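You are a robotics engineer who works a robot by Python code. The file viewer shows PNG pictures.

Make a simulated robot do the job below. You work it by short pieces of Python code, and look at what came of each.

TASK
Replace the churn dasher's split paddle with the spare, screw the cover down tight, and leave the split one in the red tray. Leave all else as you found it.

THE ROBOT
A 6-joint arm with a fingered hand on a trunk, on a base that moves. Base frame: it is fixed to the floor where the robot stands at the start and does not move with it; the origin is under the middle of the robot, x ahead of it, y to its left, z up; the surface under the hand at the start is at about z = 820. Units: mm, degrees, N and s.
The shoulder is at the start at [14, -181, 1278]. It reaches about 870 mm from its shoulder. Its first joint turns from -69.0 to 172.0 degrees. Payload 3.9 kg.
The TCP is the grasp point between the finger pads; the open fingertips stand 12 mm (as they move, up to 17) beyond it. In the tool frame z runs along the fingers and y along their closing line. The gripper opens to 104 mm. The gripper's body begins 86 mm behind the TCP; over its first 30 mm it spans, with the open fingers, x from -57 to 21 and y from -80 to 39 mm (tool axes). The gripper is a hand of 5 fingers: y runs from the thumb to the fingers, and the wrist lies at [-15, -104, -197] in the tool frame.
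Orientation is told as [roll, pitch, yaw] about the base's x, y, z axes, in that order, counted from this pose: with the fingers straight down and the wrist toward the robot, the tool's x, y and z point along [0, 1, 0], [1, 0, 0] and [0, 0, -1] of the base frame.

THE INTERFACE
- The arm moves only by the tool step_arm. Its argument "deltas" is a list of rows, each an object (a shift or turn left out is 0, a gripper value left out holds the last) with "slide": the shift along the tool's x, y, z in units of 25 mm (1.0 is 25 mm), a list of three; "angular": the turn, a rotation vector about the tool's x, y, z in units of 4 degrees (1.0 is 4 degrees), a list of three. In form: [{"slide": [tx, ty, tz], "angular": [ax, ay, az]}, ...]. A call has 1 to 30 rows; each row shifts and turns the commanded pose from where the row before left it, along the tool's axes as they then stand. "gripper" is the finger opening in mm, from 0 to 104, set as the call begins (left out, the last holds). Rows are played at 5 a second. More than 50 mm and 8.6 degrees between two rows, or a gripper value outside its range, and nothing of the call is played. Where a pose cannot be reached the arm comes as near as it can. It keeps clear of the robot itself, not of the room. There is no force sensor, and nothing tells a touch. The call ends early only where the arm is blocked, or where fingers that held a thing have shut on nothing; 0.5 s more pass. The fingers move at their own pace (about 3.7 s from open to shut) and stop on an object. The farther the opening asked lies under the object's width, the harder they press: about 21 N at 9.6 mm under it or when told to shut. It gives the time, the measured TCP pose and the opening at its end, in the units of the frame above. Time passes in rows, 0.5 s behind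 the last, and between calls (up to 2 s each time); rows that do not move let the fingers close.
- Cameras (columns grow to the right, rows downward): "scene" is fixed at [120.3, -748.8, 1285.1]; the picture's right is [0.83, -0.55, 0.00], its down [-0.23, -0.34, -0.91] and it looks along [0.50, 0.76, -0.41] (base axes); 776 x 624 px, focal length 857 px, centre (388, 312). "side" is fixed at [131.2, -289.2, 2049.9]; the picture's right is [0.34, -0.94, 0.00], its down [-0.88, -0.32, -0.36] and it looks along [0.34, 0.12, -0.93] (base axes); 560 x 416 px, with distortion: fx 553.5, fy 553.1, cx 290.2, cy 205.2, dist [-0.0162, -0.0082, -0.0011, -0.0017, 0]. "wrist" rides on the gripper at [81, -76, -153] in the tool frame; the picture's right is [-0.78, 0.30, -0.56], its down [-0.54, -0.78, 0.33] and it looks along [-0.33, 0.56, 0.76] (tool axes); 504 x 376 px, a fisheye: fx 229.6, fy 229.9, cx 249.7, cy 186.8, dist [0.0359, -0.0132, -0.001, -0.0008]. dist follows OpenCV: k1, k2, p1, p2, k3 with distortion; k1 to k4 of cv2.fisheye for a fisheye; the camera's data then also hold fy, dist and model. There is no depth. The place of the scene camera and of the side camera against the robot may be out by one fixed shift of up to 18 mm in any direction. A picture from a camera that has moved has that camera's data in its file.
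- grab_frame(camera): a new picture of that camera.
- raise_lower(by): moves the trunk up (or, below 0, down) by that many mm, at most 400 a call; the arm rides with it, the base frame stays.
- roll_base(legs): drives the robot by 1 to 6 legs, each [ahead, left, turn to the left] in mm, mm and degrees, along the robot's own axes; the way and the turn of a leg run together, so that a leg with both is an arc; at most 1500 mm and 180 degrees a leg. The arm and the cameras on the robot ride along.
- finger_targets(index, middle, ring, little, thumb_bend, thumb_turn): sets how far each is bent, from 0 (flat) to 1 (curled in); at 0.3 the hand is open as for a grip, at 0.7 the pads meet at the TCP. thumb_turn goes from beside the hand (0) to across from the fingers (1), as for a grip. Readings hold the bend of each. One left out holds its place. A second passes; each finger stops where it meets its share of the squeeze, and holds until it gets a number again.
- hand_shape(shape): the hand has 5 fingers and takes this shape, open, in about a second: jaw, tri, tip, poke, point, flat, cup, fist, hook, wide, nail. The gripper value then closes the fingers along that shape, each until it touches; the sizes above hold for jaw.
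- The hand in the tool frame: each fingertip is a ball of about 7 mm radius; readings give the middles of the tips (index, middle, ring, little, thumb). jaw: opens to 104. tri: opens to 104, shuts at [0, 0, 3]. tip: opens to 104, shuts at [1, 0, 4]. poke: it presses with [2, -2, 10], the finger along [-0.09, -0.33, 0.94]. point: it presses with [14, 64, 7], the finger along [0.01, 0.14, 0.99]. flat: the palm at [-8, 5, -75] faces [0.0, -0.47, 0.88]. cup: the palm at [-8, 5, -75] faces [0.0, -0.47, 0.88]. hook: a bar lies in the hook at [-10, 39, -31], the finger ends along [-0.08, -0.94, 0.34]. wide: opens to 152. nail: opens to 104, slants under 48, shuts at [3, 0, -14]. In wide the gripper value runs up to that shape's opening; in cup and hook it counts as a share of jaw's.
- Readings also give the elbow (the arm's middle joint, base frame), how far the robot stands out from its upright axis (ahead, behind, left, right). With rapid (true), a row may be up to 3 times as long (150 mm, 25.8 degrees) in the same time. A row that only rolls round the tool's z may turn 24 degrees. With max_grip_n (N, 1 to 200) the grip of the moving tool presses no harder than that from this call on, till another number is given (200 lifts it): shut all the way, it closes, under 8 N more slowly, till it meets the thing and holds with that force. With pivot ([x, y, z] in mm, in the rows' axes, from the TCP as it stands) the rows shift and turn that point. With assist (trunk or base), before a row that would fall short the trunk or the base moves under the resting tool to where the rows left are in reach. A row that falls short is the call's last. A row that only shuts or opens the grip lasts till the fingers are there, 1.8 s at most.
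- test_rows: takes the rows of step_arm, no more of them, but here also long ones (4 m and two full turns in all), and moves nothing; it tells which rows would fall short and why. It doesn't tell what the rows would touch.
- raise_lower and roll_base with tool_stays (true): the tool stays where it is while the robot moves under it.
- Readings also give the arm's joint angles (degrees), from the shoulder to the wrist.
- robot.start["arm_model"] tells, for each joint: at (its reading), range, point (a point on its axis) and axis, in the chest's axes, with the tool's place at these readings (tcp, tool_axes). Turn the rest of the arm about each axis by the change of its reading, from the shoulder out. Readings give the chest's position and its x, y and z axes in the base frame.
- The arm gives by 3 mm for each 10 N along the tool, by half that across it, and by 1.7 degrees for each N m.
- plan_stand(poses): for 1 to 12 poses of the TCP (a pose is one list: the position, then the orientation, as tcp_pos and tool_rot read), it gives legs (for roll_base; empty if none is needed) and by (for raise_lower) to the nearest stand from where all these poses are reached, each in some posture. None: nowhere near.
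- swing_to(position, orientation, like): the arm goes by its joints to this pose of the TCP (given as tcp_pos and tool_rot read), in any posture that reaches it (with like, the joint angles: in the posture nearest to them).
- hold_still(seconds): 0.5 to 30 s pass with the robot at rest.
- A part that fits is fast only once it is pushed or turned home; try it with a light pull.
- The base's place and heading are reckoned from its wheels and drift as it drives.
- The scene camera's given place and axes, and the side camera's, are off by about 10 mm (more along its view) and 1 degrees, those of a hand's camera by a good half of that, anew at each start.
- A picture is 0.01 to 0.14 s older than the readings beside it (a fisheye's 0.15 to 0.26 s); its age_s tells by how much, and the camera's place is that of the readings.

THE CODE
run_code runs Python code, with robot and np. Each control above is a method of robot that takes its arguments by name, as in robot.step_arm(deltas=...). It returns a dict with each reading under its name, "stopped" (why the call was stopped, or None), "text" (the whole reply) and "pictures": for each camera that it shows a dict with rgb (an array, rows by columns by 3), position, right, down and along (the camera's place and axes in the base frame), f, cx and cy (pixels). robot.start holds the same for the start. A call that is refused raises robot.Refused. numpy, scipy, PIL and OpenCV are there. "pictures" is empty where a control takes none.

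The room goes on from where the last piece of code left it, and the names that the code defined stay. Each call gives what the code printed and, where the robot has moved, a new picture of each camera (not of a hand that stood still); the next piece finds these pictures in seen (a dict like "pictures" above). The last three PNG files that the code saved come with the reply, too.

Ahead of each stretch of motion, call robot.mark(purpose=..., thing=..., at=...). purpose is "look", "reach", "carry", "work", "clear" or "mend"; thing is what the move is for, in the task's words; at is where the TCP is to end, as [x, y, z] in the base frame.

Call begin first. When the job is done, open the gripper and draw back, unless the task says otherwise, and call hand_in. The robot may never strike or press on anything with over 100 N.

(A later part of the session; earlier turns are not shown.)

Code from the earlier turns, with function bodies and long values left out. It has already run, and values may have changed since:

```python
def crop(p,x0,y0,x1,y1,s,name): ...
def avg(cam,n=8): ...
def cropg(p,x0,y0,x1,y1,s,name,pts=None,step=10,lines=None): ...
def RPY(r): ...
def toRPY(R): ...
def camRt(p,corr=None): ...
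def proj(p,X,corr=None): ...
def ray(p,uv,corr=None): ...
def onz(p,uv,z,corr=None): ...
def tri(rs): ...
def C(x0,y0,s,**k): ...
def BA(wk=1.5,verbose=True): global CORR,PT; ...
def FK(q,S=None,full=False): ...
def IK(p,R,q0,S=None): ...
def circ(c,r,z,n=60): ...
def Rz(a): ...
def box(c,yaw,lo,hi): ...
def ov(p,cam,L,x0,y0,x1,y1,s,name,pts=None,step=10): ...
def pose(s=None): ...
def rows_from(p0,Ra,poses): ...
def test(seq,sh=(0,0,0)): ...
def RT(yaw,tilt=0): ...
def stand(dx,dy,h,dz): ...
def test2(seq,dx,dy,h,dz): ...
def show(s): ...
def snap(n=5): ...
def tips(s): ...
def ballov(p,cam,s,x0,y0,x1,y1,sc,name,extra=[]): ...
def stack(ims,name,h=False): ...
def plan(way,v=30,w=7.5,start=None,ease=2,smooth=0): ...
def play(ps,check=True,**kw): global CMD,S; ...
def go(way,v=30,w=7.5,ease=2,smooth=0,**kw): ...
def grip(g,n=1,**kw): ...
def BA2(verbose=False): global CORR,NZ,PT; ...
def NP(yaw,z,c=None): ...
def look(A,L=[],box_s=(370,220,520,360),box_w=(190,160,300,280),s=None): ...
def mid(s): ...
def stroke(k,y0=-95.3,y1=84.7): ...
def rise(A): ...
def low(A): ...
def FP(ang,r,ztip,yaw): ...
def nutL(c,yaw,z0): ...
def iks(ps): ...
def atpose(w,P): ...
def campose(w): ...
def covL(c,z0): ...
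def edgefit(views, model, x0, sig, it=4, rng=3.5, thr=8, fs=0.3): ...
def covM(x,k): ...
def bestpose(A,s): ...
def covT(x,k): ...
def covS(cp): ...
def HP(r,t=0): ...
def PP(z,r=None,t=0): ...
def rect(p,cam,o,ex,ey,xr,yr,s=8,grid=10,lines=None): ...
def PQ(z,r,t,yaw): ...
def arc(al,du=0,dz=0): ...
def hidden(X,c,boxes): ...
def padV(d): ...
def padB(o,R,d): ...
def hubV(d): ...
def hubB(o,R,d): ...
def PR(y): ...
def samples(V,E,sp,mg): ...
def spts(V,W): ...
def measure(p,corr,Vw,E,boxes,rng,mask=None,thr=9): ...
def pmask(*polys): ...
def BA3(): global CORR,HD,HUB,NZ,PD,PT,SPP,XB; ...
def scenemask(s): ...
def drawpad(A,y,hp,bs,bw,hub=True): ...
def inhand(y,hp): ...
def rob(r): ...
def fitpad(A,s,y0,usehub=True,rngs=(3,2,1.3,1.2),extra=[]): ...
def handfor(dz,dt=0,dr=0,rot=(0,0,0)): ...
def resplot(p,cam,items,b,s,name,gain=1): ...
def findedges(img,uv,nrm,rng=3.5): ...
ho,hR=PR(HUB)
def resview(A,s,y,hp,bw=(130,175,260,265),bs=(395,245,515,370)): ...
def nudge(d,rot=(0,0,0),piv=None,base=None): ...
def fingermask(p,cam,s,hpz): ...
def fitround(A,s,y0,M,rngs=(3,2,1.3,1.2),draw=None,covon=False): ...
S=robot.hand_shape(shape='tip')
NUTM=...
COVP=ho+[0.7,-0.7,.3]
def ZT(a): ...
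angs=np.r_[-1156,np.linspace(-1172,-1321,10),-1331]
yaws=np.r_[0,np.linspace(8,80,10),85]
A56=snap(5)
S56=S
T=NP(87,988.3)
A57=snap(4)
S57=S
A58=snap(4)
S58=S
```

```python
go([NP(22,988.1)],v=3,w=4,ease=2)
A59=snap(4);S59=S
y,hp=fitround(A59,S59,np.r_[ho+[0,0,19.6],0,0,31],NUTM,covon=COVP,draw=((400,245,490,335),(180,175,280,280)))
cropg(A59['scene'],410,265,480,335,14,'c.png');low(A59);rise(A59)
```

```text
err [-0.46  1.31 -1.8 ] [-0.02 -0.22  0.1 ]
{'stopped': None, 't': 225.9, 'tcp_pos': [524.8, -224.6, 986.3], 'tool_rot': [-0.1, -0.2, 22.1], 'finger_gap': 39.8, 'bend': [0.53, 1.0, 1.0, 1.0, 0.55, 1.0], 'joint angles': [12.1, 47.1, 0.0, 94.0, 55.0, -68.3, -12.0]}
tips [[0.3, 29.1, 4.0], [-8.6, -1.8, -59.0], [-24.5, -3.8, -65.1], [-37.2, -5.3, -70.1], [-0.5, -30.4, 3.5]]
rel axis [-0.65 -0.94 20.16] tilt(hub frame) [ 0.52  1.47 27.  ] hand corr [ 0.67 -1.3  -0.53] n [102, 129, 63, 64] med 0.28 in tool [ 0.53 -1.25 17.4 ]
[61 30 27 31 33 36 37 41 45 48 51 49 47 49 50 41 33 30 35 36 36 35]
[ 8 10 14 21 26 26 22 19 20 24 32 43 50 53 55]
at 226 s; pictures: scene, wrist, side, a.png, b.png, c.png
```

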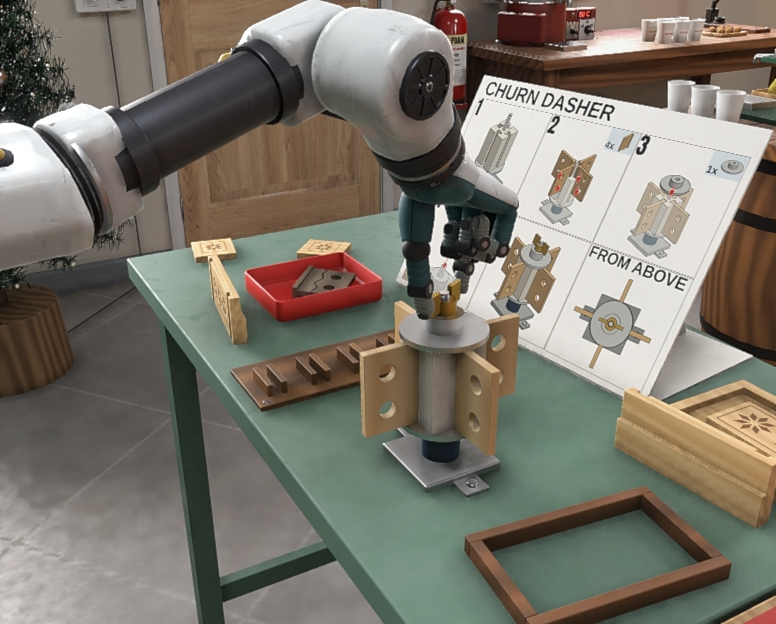

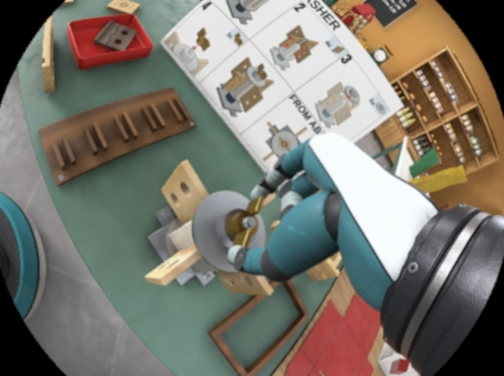

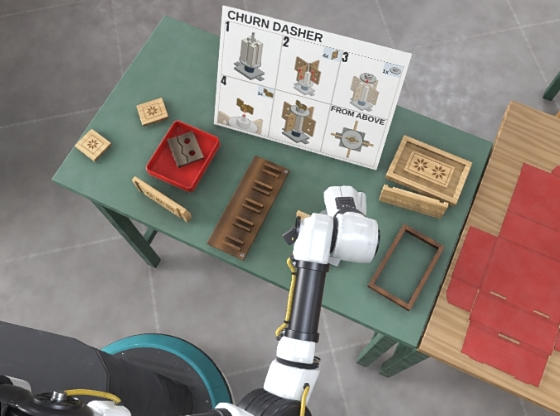

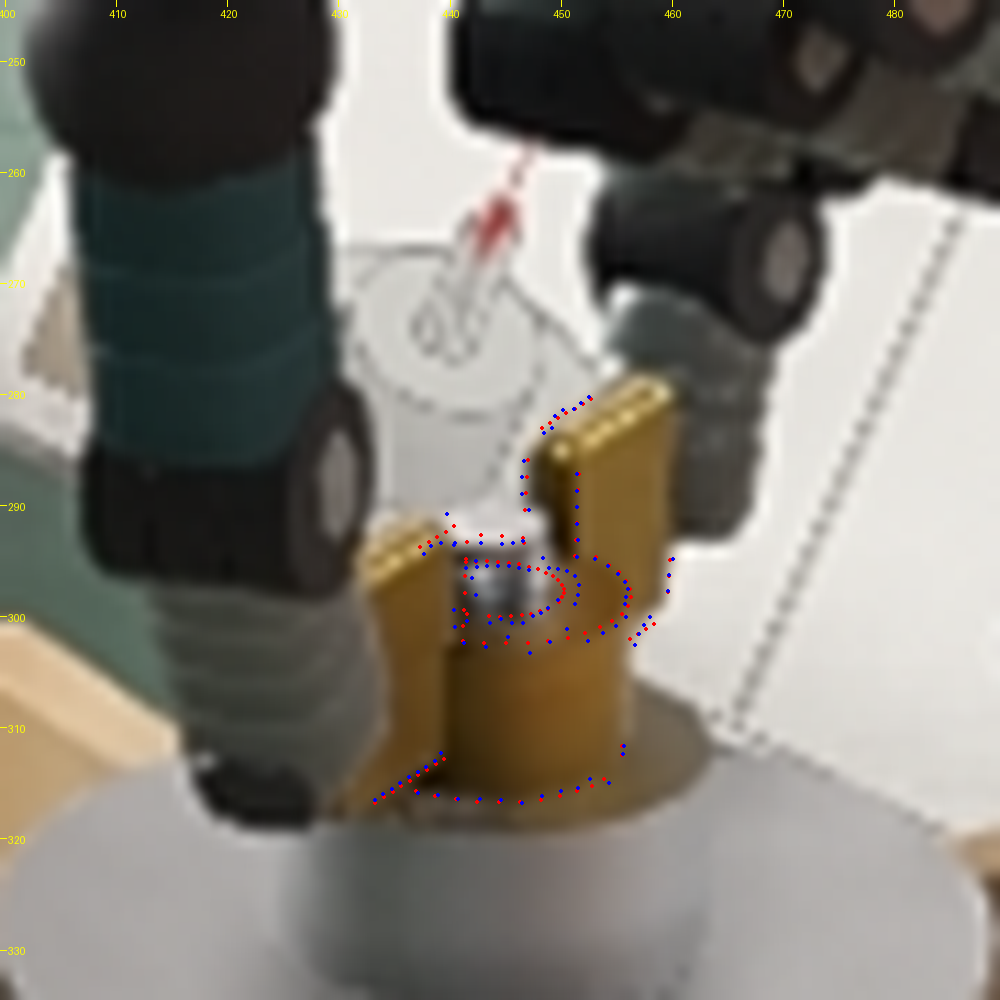

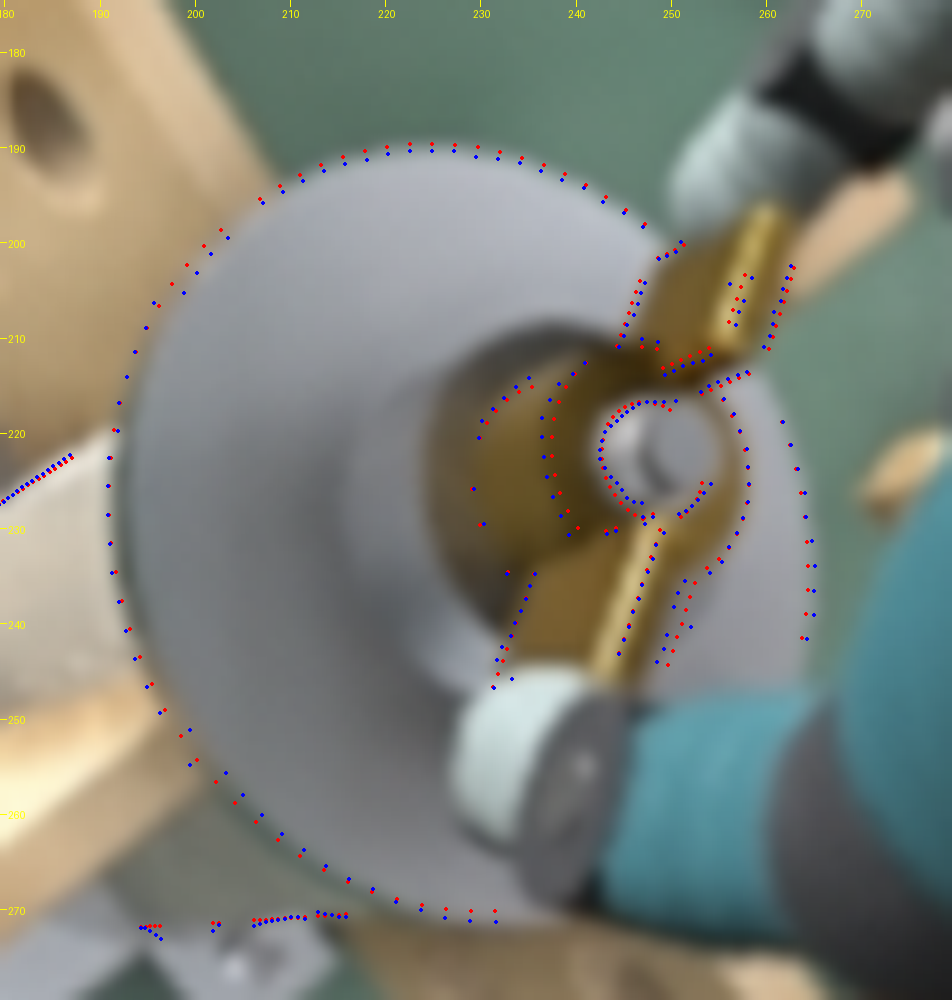

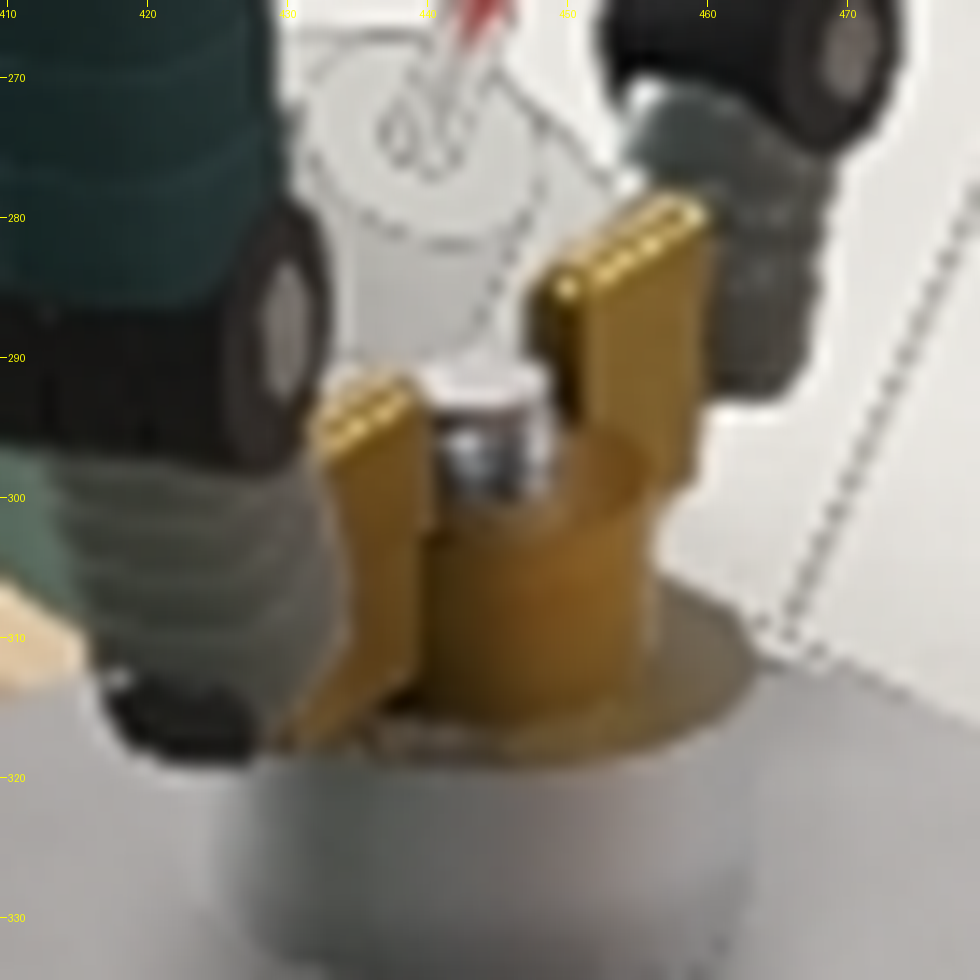

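```python
robot.mark(purpose='work',thing='wing nut',at=list(np.round(NP(-3,988.0)[0],1)))
go([NP(-3,988.0)],v=3,w=3.5,ease=2)
A60=snap(4);S60=S
y,hp=fitround(A60,S60,np.r_[ho+[0,0,19.6],0,0,8],NUTM,covon=COVP,draw=((400,245,490,335),(180,175,280,280)))
cropg(A60['scene'],410,265,480,335,14,'c.png');low(A60);rise(A60)
```

```text
err [-0.79  1.39  0.7 ] [-0.21 -0.29  0.2 ]
{'stopped': None, 't': 228.2, 'tcp_pos': [524.5, -224.7, 988.7], 'tool_rot': [-0.2, -0.3, -2.8], 'finger_gap': 39.6, 'bend': [0.53, 1.0, 1.0, 1.0, 0.58, 1.0], 'joint angles': [10.0, 40.7, 0.0, 99.3, 31.2, -71.2, 16.9]}
tips [[-1.4, 29.6, 3.7], [-8.6, -1.8, -59.0], [-24.5, -3.8, -65.1], [-37.2, -5.3, -70.1], [-1.8, -29.9, 3.3]]
rel axis [ 0.03  0.01 19.49] tilt(hub frame) [2.02 0.07 1.89] hand corr [ 0.34 -0.12 -1.31] n [157, 123, 43, 63] med 0.21 in tool [-0.67 -0.58 18.26]
[37 35 37 38 37 39 49 22 14 17 17 16 16 16 16 16  9  8 17 38 52 47]
[ 8  7  7  8  9  9  6  4  3  9 23 42 56 59 59]
at 228 s; pictures: scene, wrist, side, a.png, b.png, c.png
```

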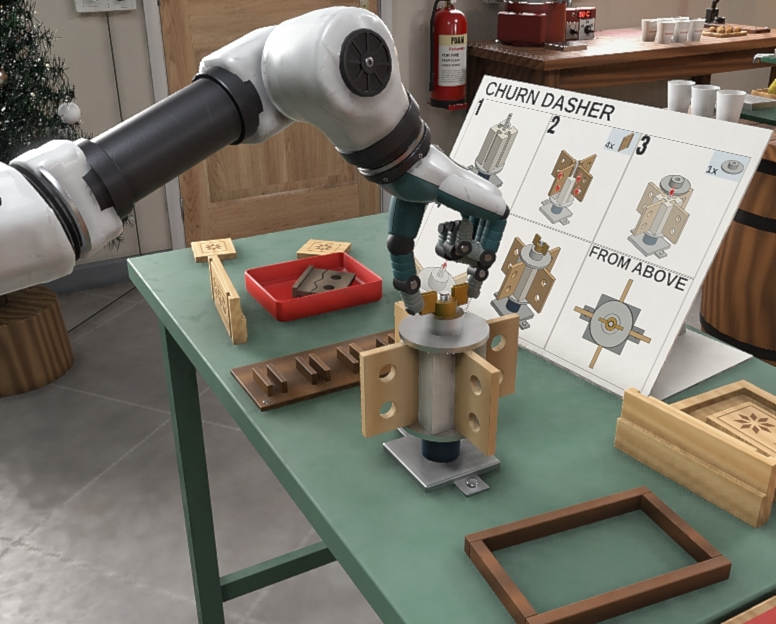

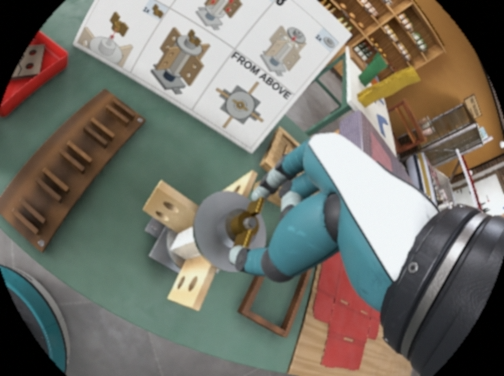

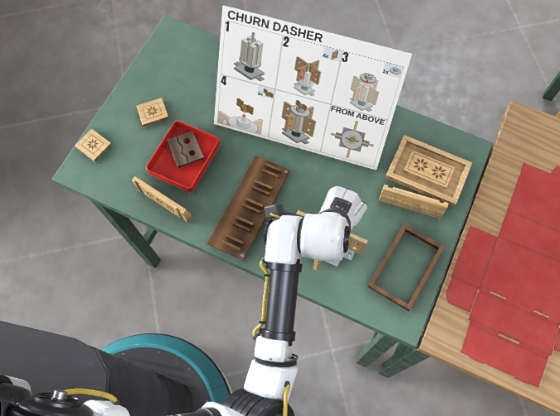

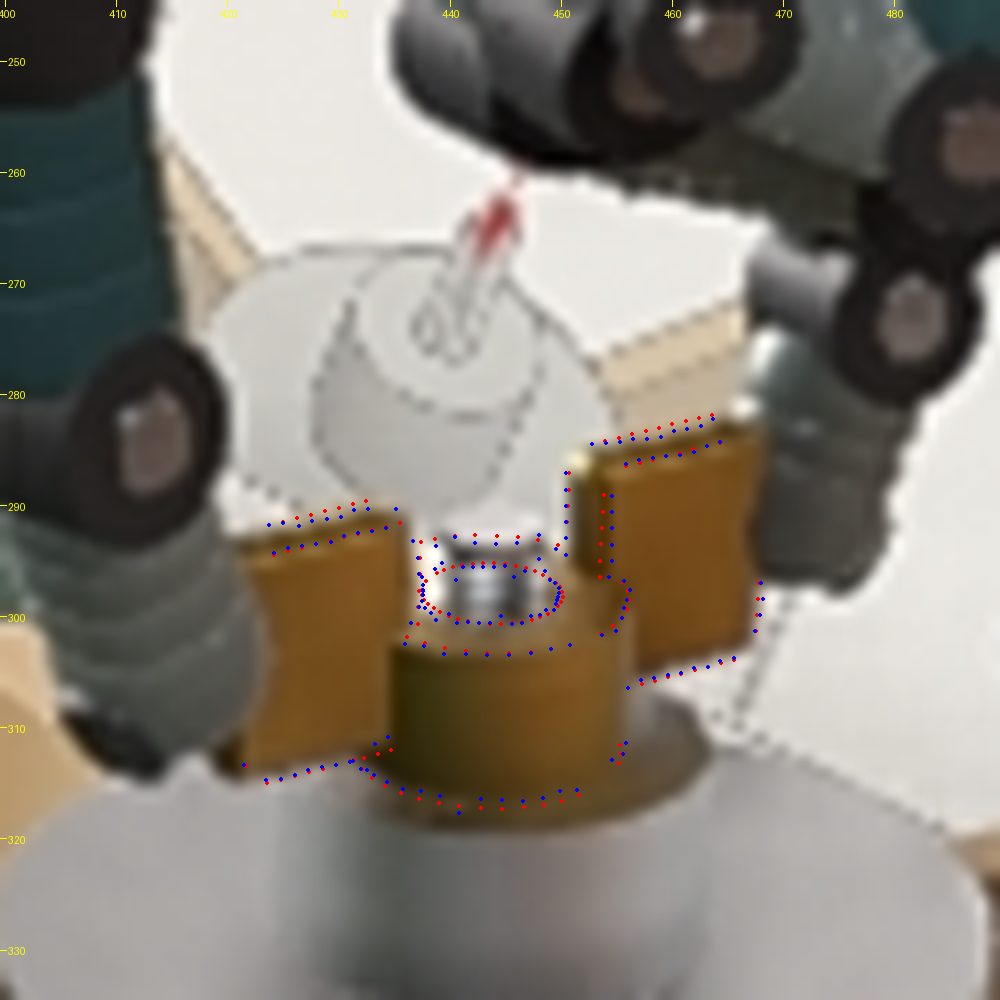

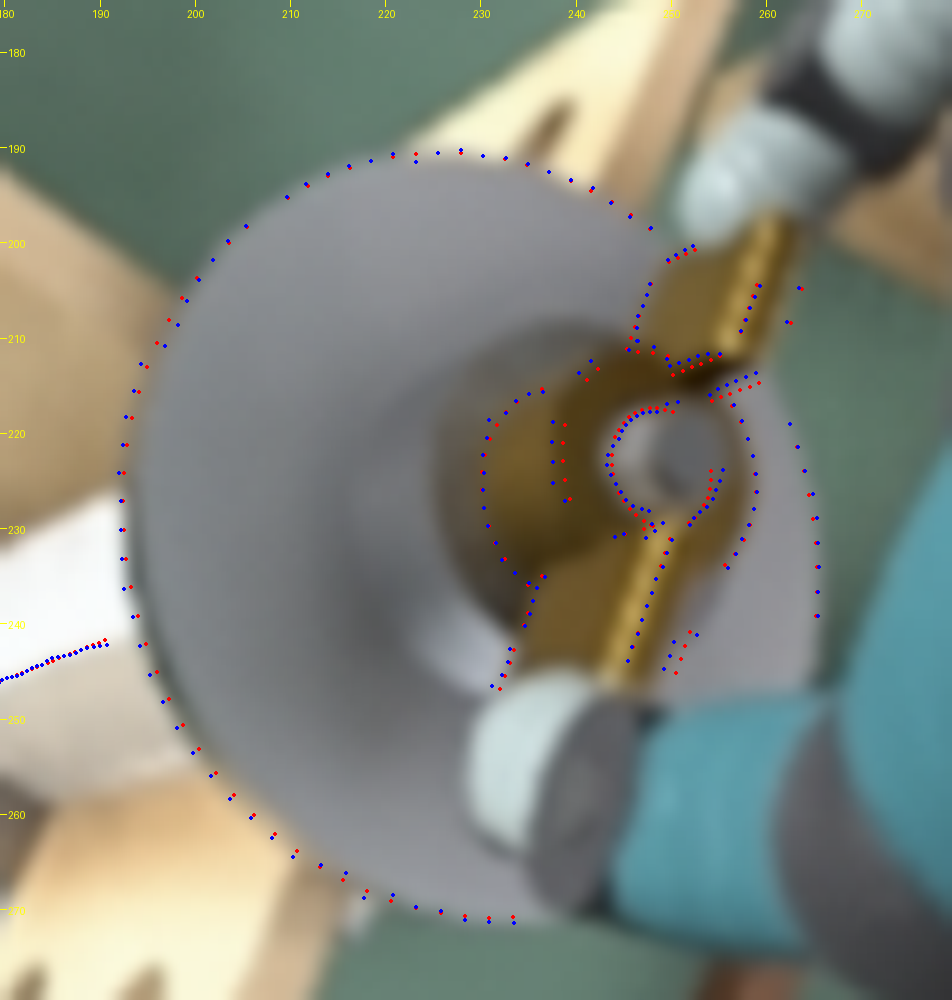

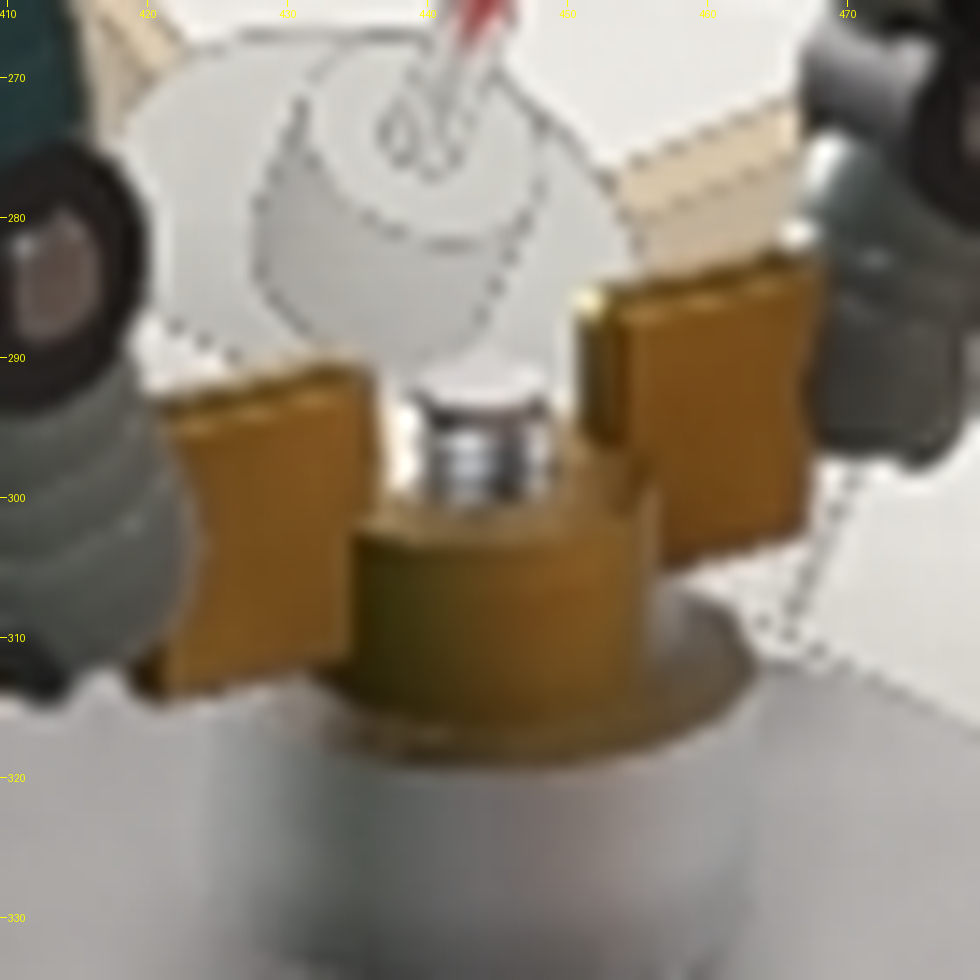

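```python
go([NP(-33,987.9)],v=3,w=3.5,ease=2)
A61=snap(4);S61=S
y,hp=fitround(A61,S61,np.r_[ho+[0,0,19.5],0,0,-22],NUTM,covon=COVP,draw=((400,245,490,335),(180,175,280,280)))
cropg(A61['scene'],410,265,480,335,14,'c.png');low(A61);rise(A61)
```

```text
err [-0.02  1.88  0.2 ] [-0.22 -0.34  0.3 ]
{'stopped': None, 't': 230.7, 'tcp_pos': [525.2, -224.4, 988.1], 'tool_rot': [0.0, -0.4, -32.7], 'finger_gap': 39.1, 'bend': [0.53, 1.0, 1.0, 1.0, 0.58, 1.0], 'joint angles': [14.6, 29.1, 0.0, 97.3, 4.9, -82.7, 40.9]}
tips [[-1.4, 29.6, 3.7], [-8.6, -1.8, -59.0], [-24.5, -3.8, -65.1], [-37.2, -5.3, -70.1], [-2.9, -29.7, 3.0]]
rel axis [-0.08 -0.65 19.11] tilt(hub frame) [ -2.49  -0.12 -22.9 ] hand corr [-0.02  0.71 -0.85] n [177, 132, 74, 59] med 0.27 in tool [-2.28  0.09 19.31]
[ 97  86  83  83 100 100  78  25  16  19  16  15  17  18  19  20  18  15  16  23  32  30]
[ 6  7  7  8  9  8  5  2  3  8 22 40 53 58 59]
at 231 s; pictures: scene, wrist, side, a.png, b.png, c.png
```

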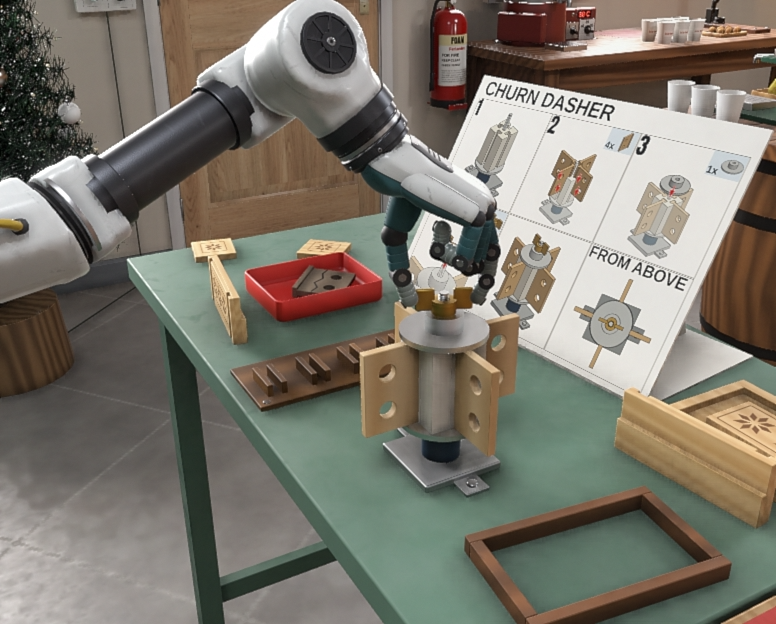

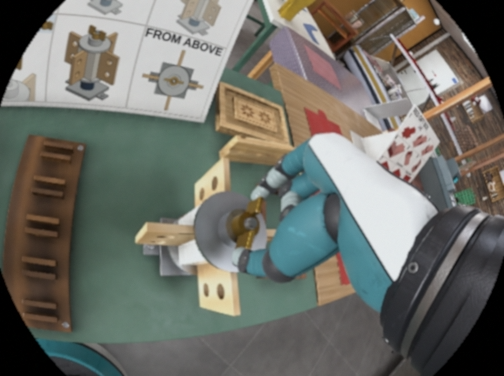

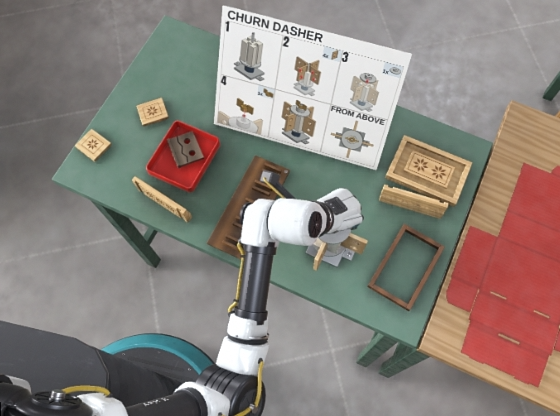

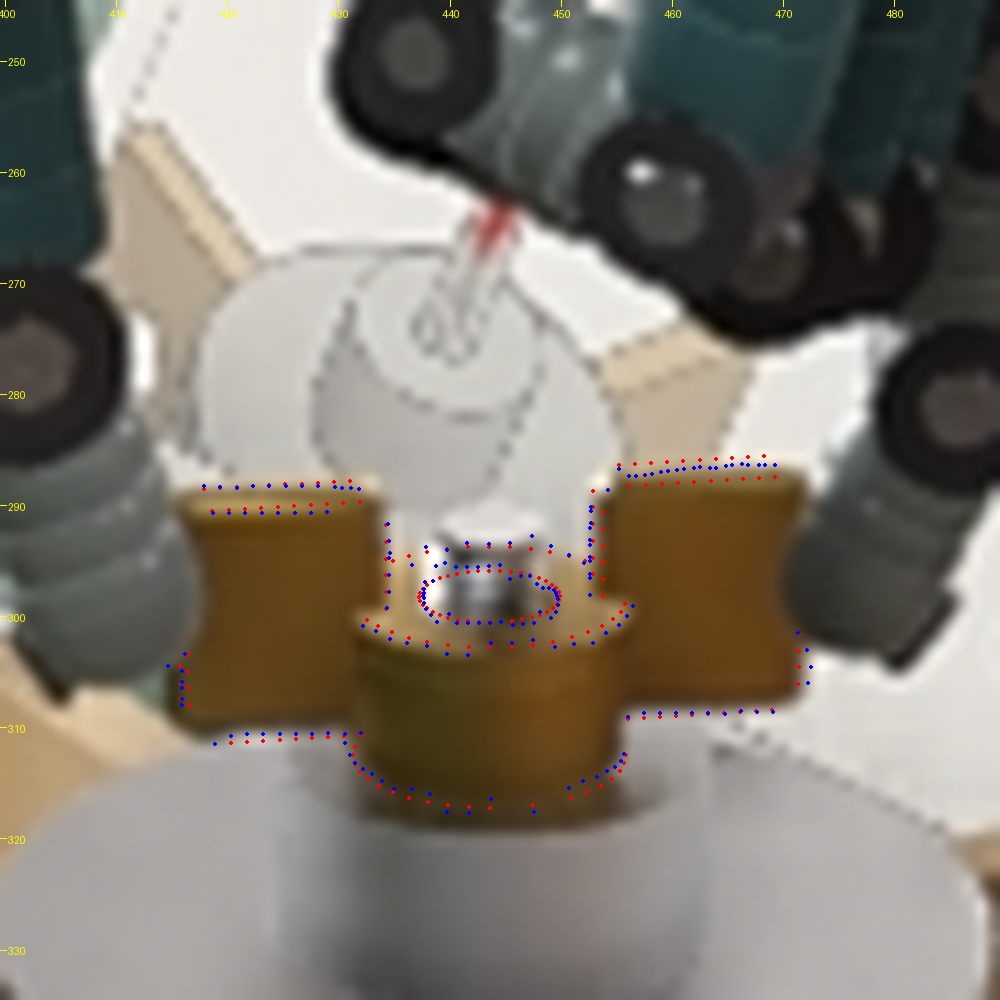

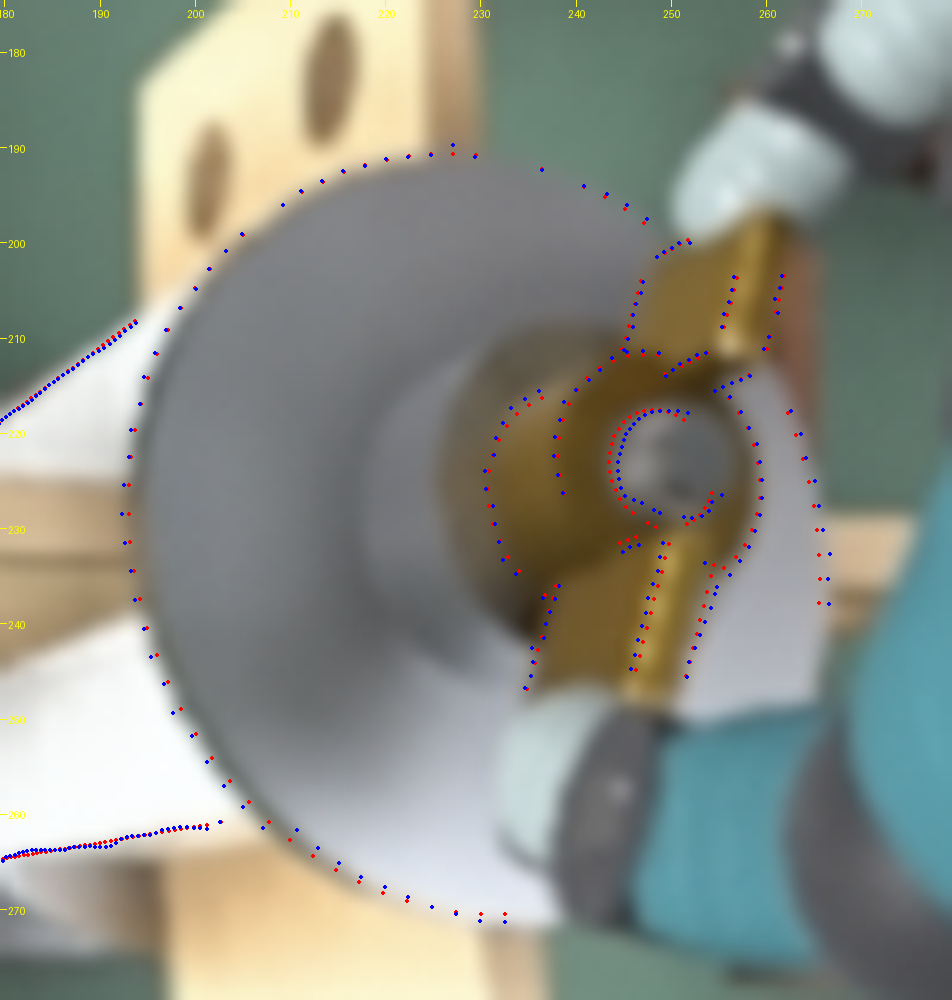

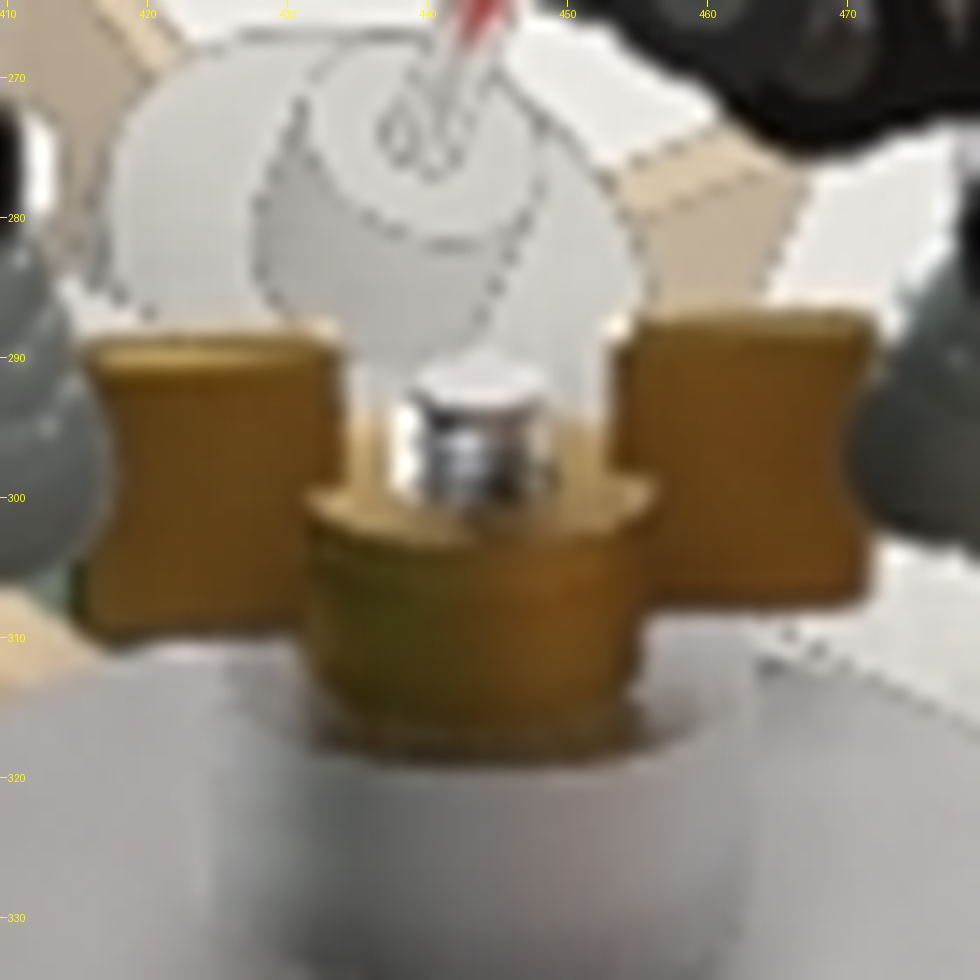

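```python
go([NP(-43,987.9)],v=3,w=2.5,ease=1)
A62=snap(4);S62=S
y,hp=fitround(A62,S62,np.r_[ho+[0,0,19.5],0,0,-26],NUTM,covon=COVP,draw=((400,245,490,335),(180,175,280,280)))
cropg(A62['scene'],410,265,480,335,14,'c.png');low(A62);rise(A62)
```

```text
err [-0.18  0.14  0.8 ] [-0.2  -0.22  0.7 ]
{'stopped': None, 't': 232.2, 'tcp_pos': [525.0, -226.2, 988.7], 'tool_rot': [0.0, -0.3, -42.3], 'finger_gap': 39.9, 'bend': [0.53, 1.0, 1.0, 1.0, 0.58, 1.0], 'joint angles': [17.0, 25.5, 0.0, 94.9, -2.7, -86.8, 47.5]}
tips [[1.0, 29.7, 3.8], [-8.6, -1.8, -59.0], [-24.5, -3.8, -65.1], [-37.2, -5.3, -70.1], [-1.8, -30.0, 3.0]]
rel axis [-0.03  0.03 19.21] tilt(hub frame) [  1.84  -0.32 -29.34] hand corr [-0.05  0.73 -0.43] n [177, 132, 77, 59] med 0.21 in tool [-0.63  0.19 19.36]
[102  90  86  89  88  90  73  25  17  21  17  17  19  20  20  21  20  17  19  27  34  32]
[ 7  7  6  7  9  8  5  3  5 11 23 39 51 57 59]
at 232 s; pictures: scene, wrist, side, a.png, b.png, c.png
```

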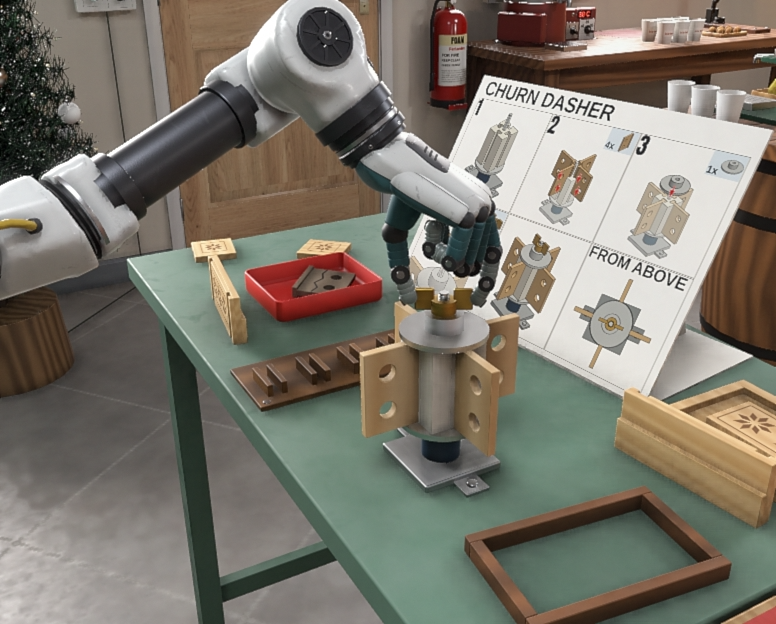

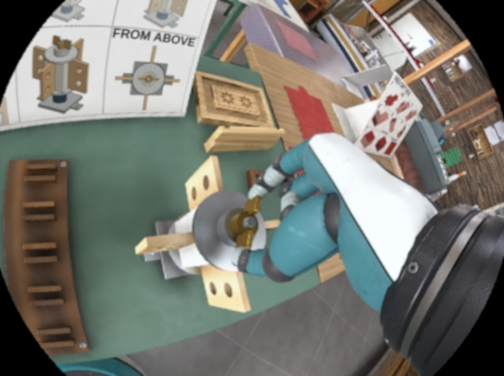

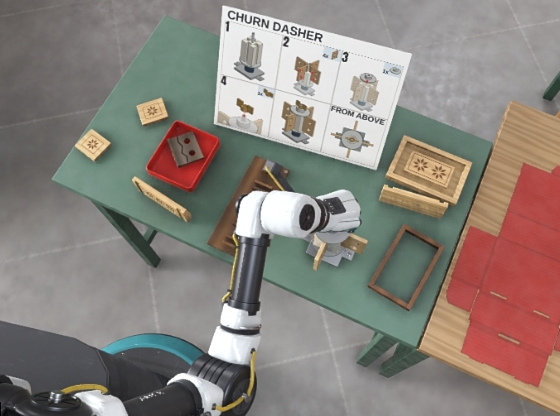

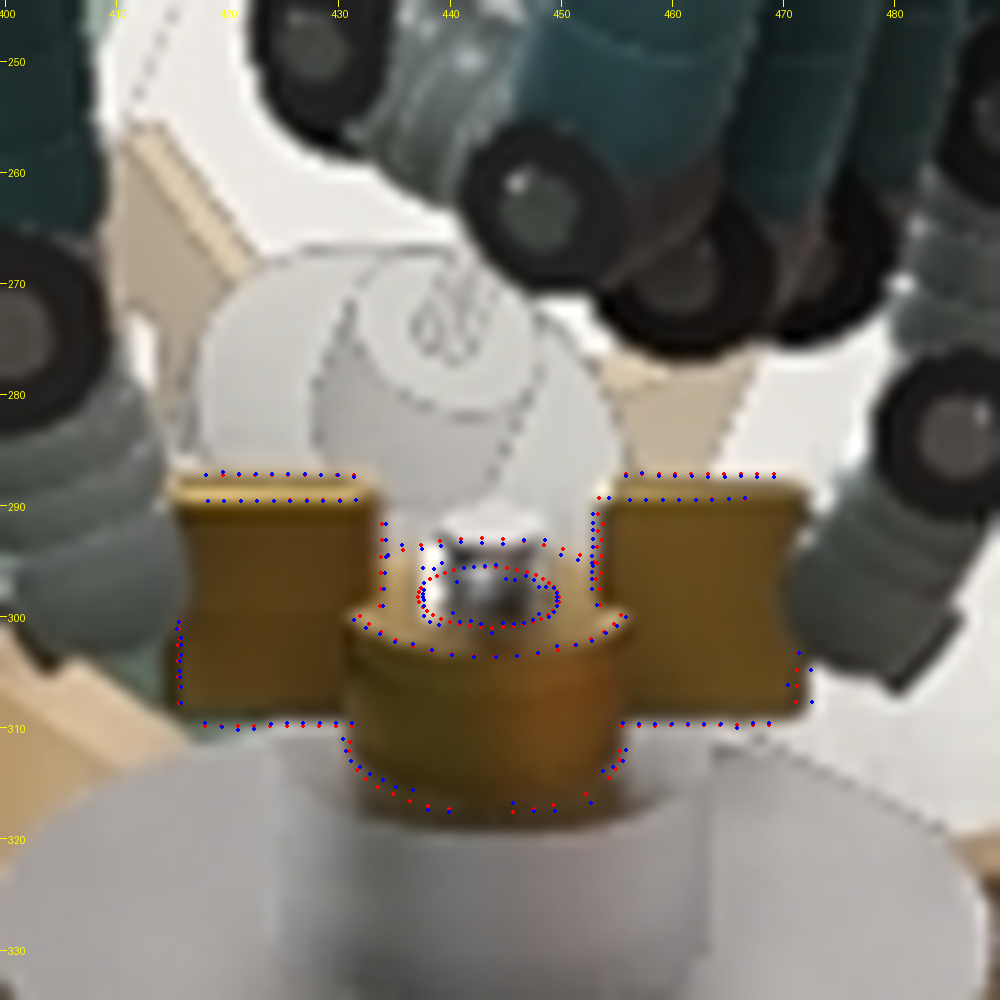

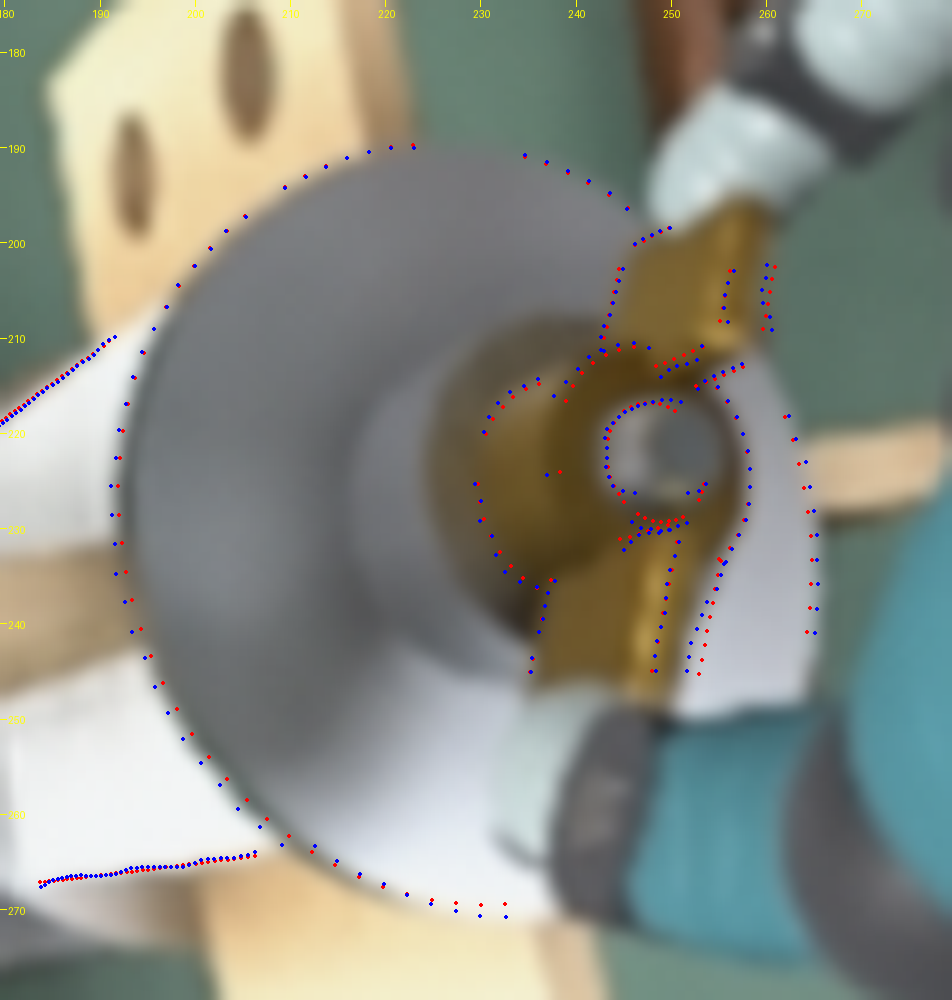

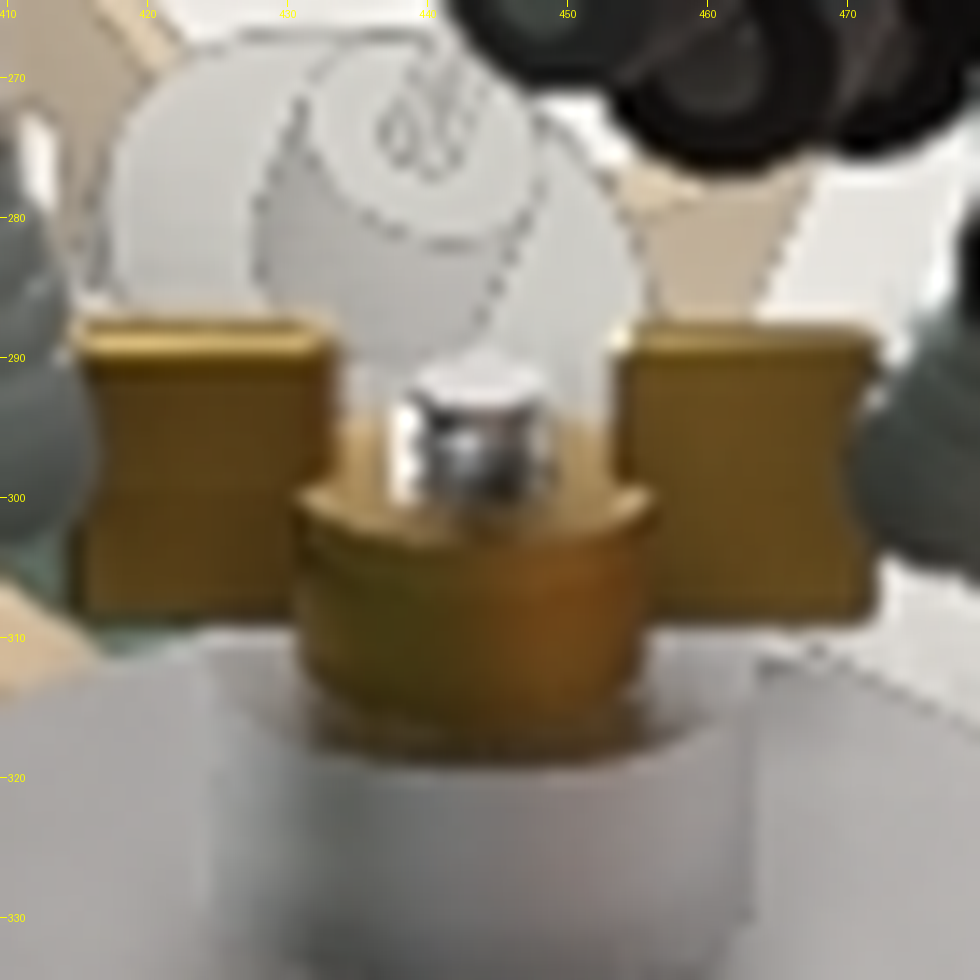

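```python
go([NP(-50,987.9)],v=3,w=2,ease=1)
A63=snap(4);S63=S
y,hp=fitround(A63,S63,np.r_[ho+[0,0,19.3],0,0,-32],NUTM,covon=COVP,draw=((400,245,490,335),(180,175,280,280)))
cropg(A63['scene'],410,265,480,335,14,'c.png');low(A63);rise(A63)
```

```text
err [-7.34 -0.63  0.6 ] [-0.59 -0.23 -0.  ]
{'stopped': None, 't': 233.6, 'tcp_pos': [517.8, -227.0, 988.5], 'tool_rot': [-0.2, -0.6, -50.0], 'finger_gap': 29.8, 'bend': [0.68, 1.0, 1.0, 1.0, 0.55, 1.0], 'joint angles': [18.4, 23.3, 0.0, 93.0, -8.0, -89.8, 52.9]}
tips [[1.5, 12.9, 0.8], [-8.6, -1.8, -59.0], [-24.5, -3.8, -65.1], [-37.2, -5.3, -70.1], [1.5, -26.9, 3.0]]
rel axis [ 0.41 -0.13 19.21] tilt(hub frame) [  2.12  -0.73 -35.26] hand corr [-0.18 -0.64 -0.48] n [130, 125, 75, 62] med 0.23 in tool [ 6.3   3.24 20.05]
[92 86 84 91 86 90 72 25 17 19 18 18 19 18 18 18 16 15 16 27 37 35]
[ 6  5  5  5  3  1  0  0  1  6 15 29 42 53 64]
at 234 s; pictures: scene, wrist, side, a.png, b.png, c.png
```

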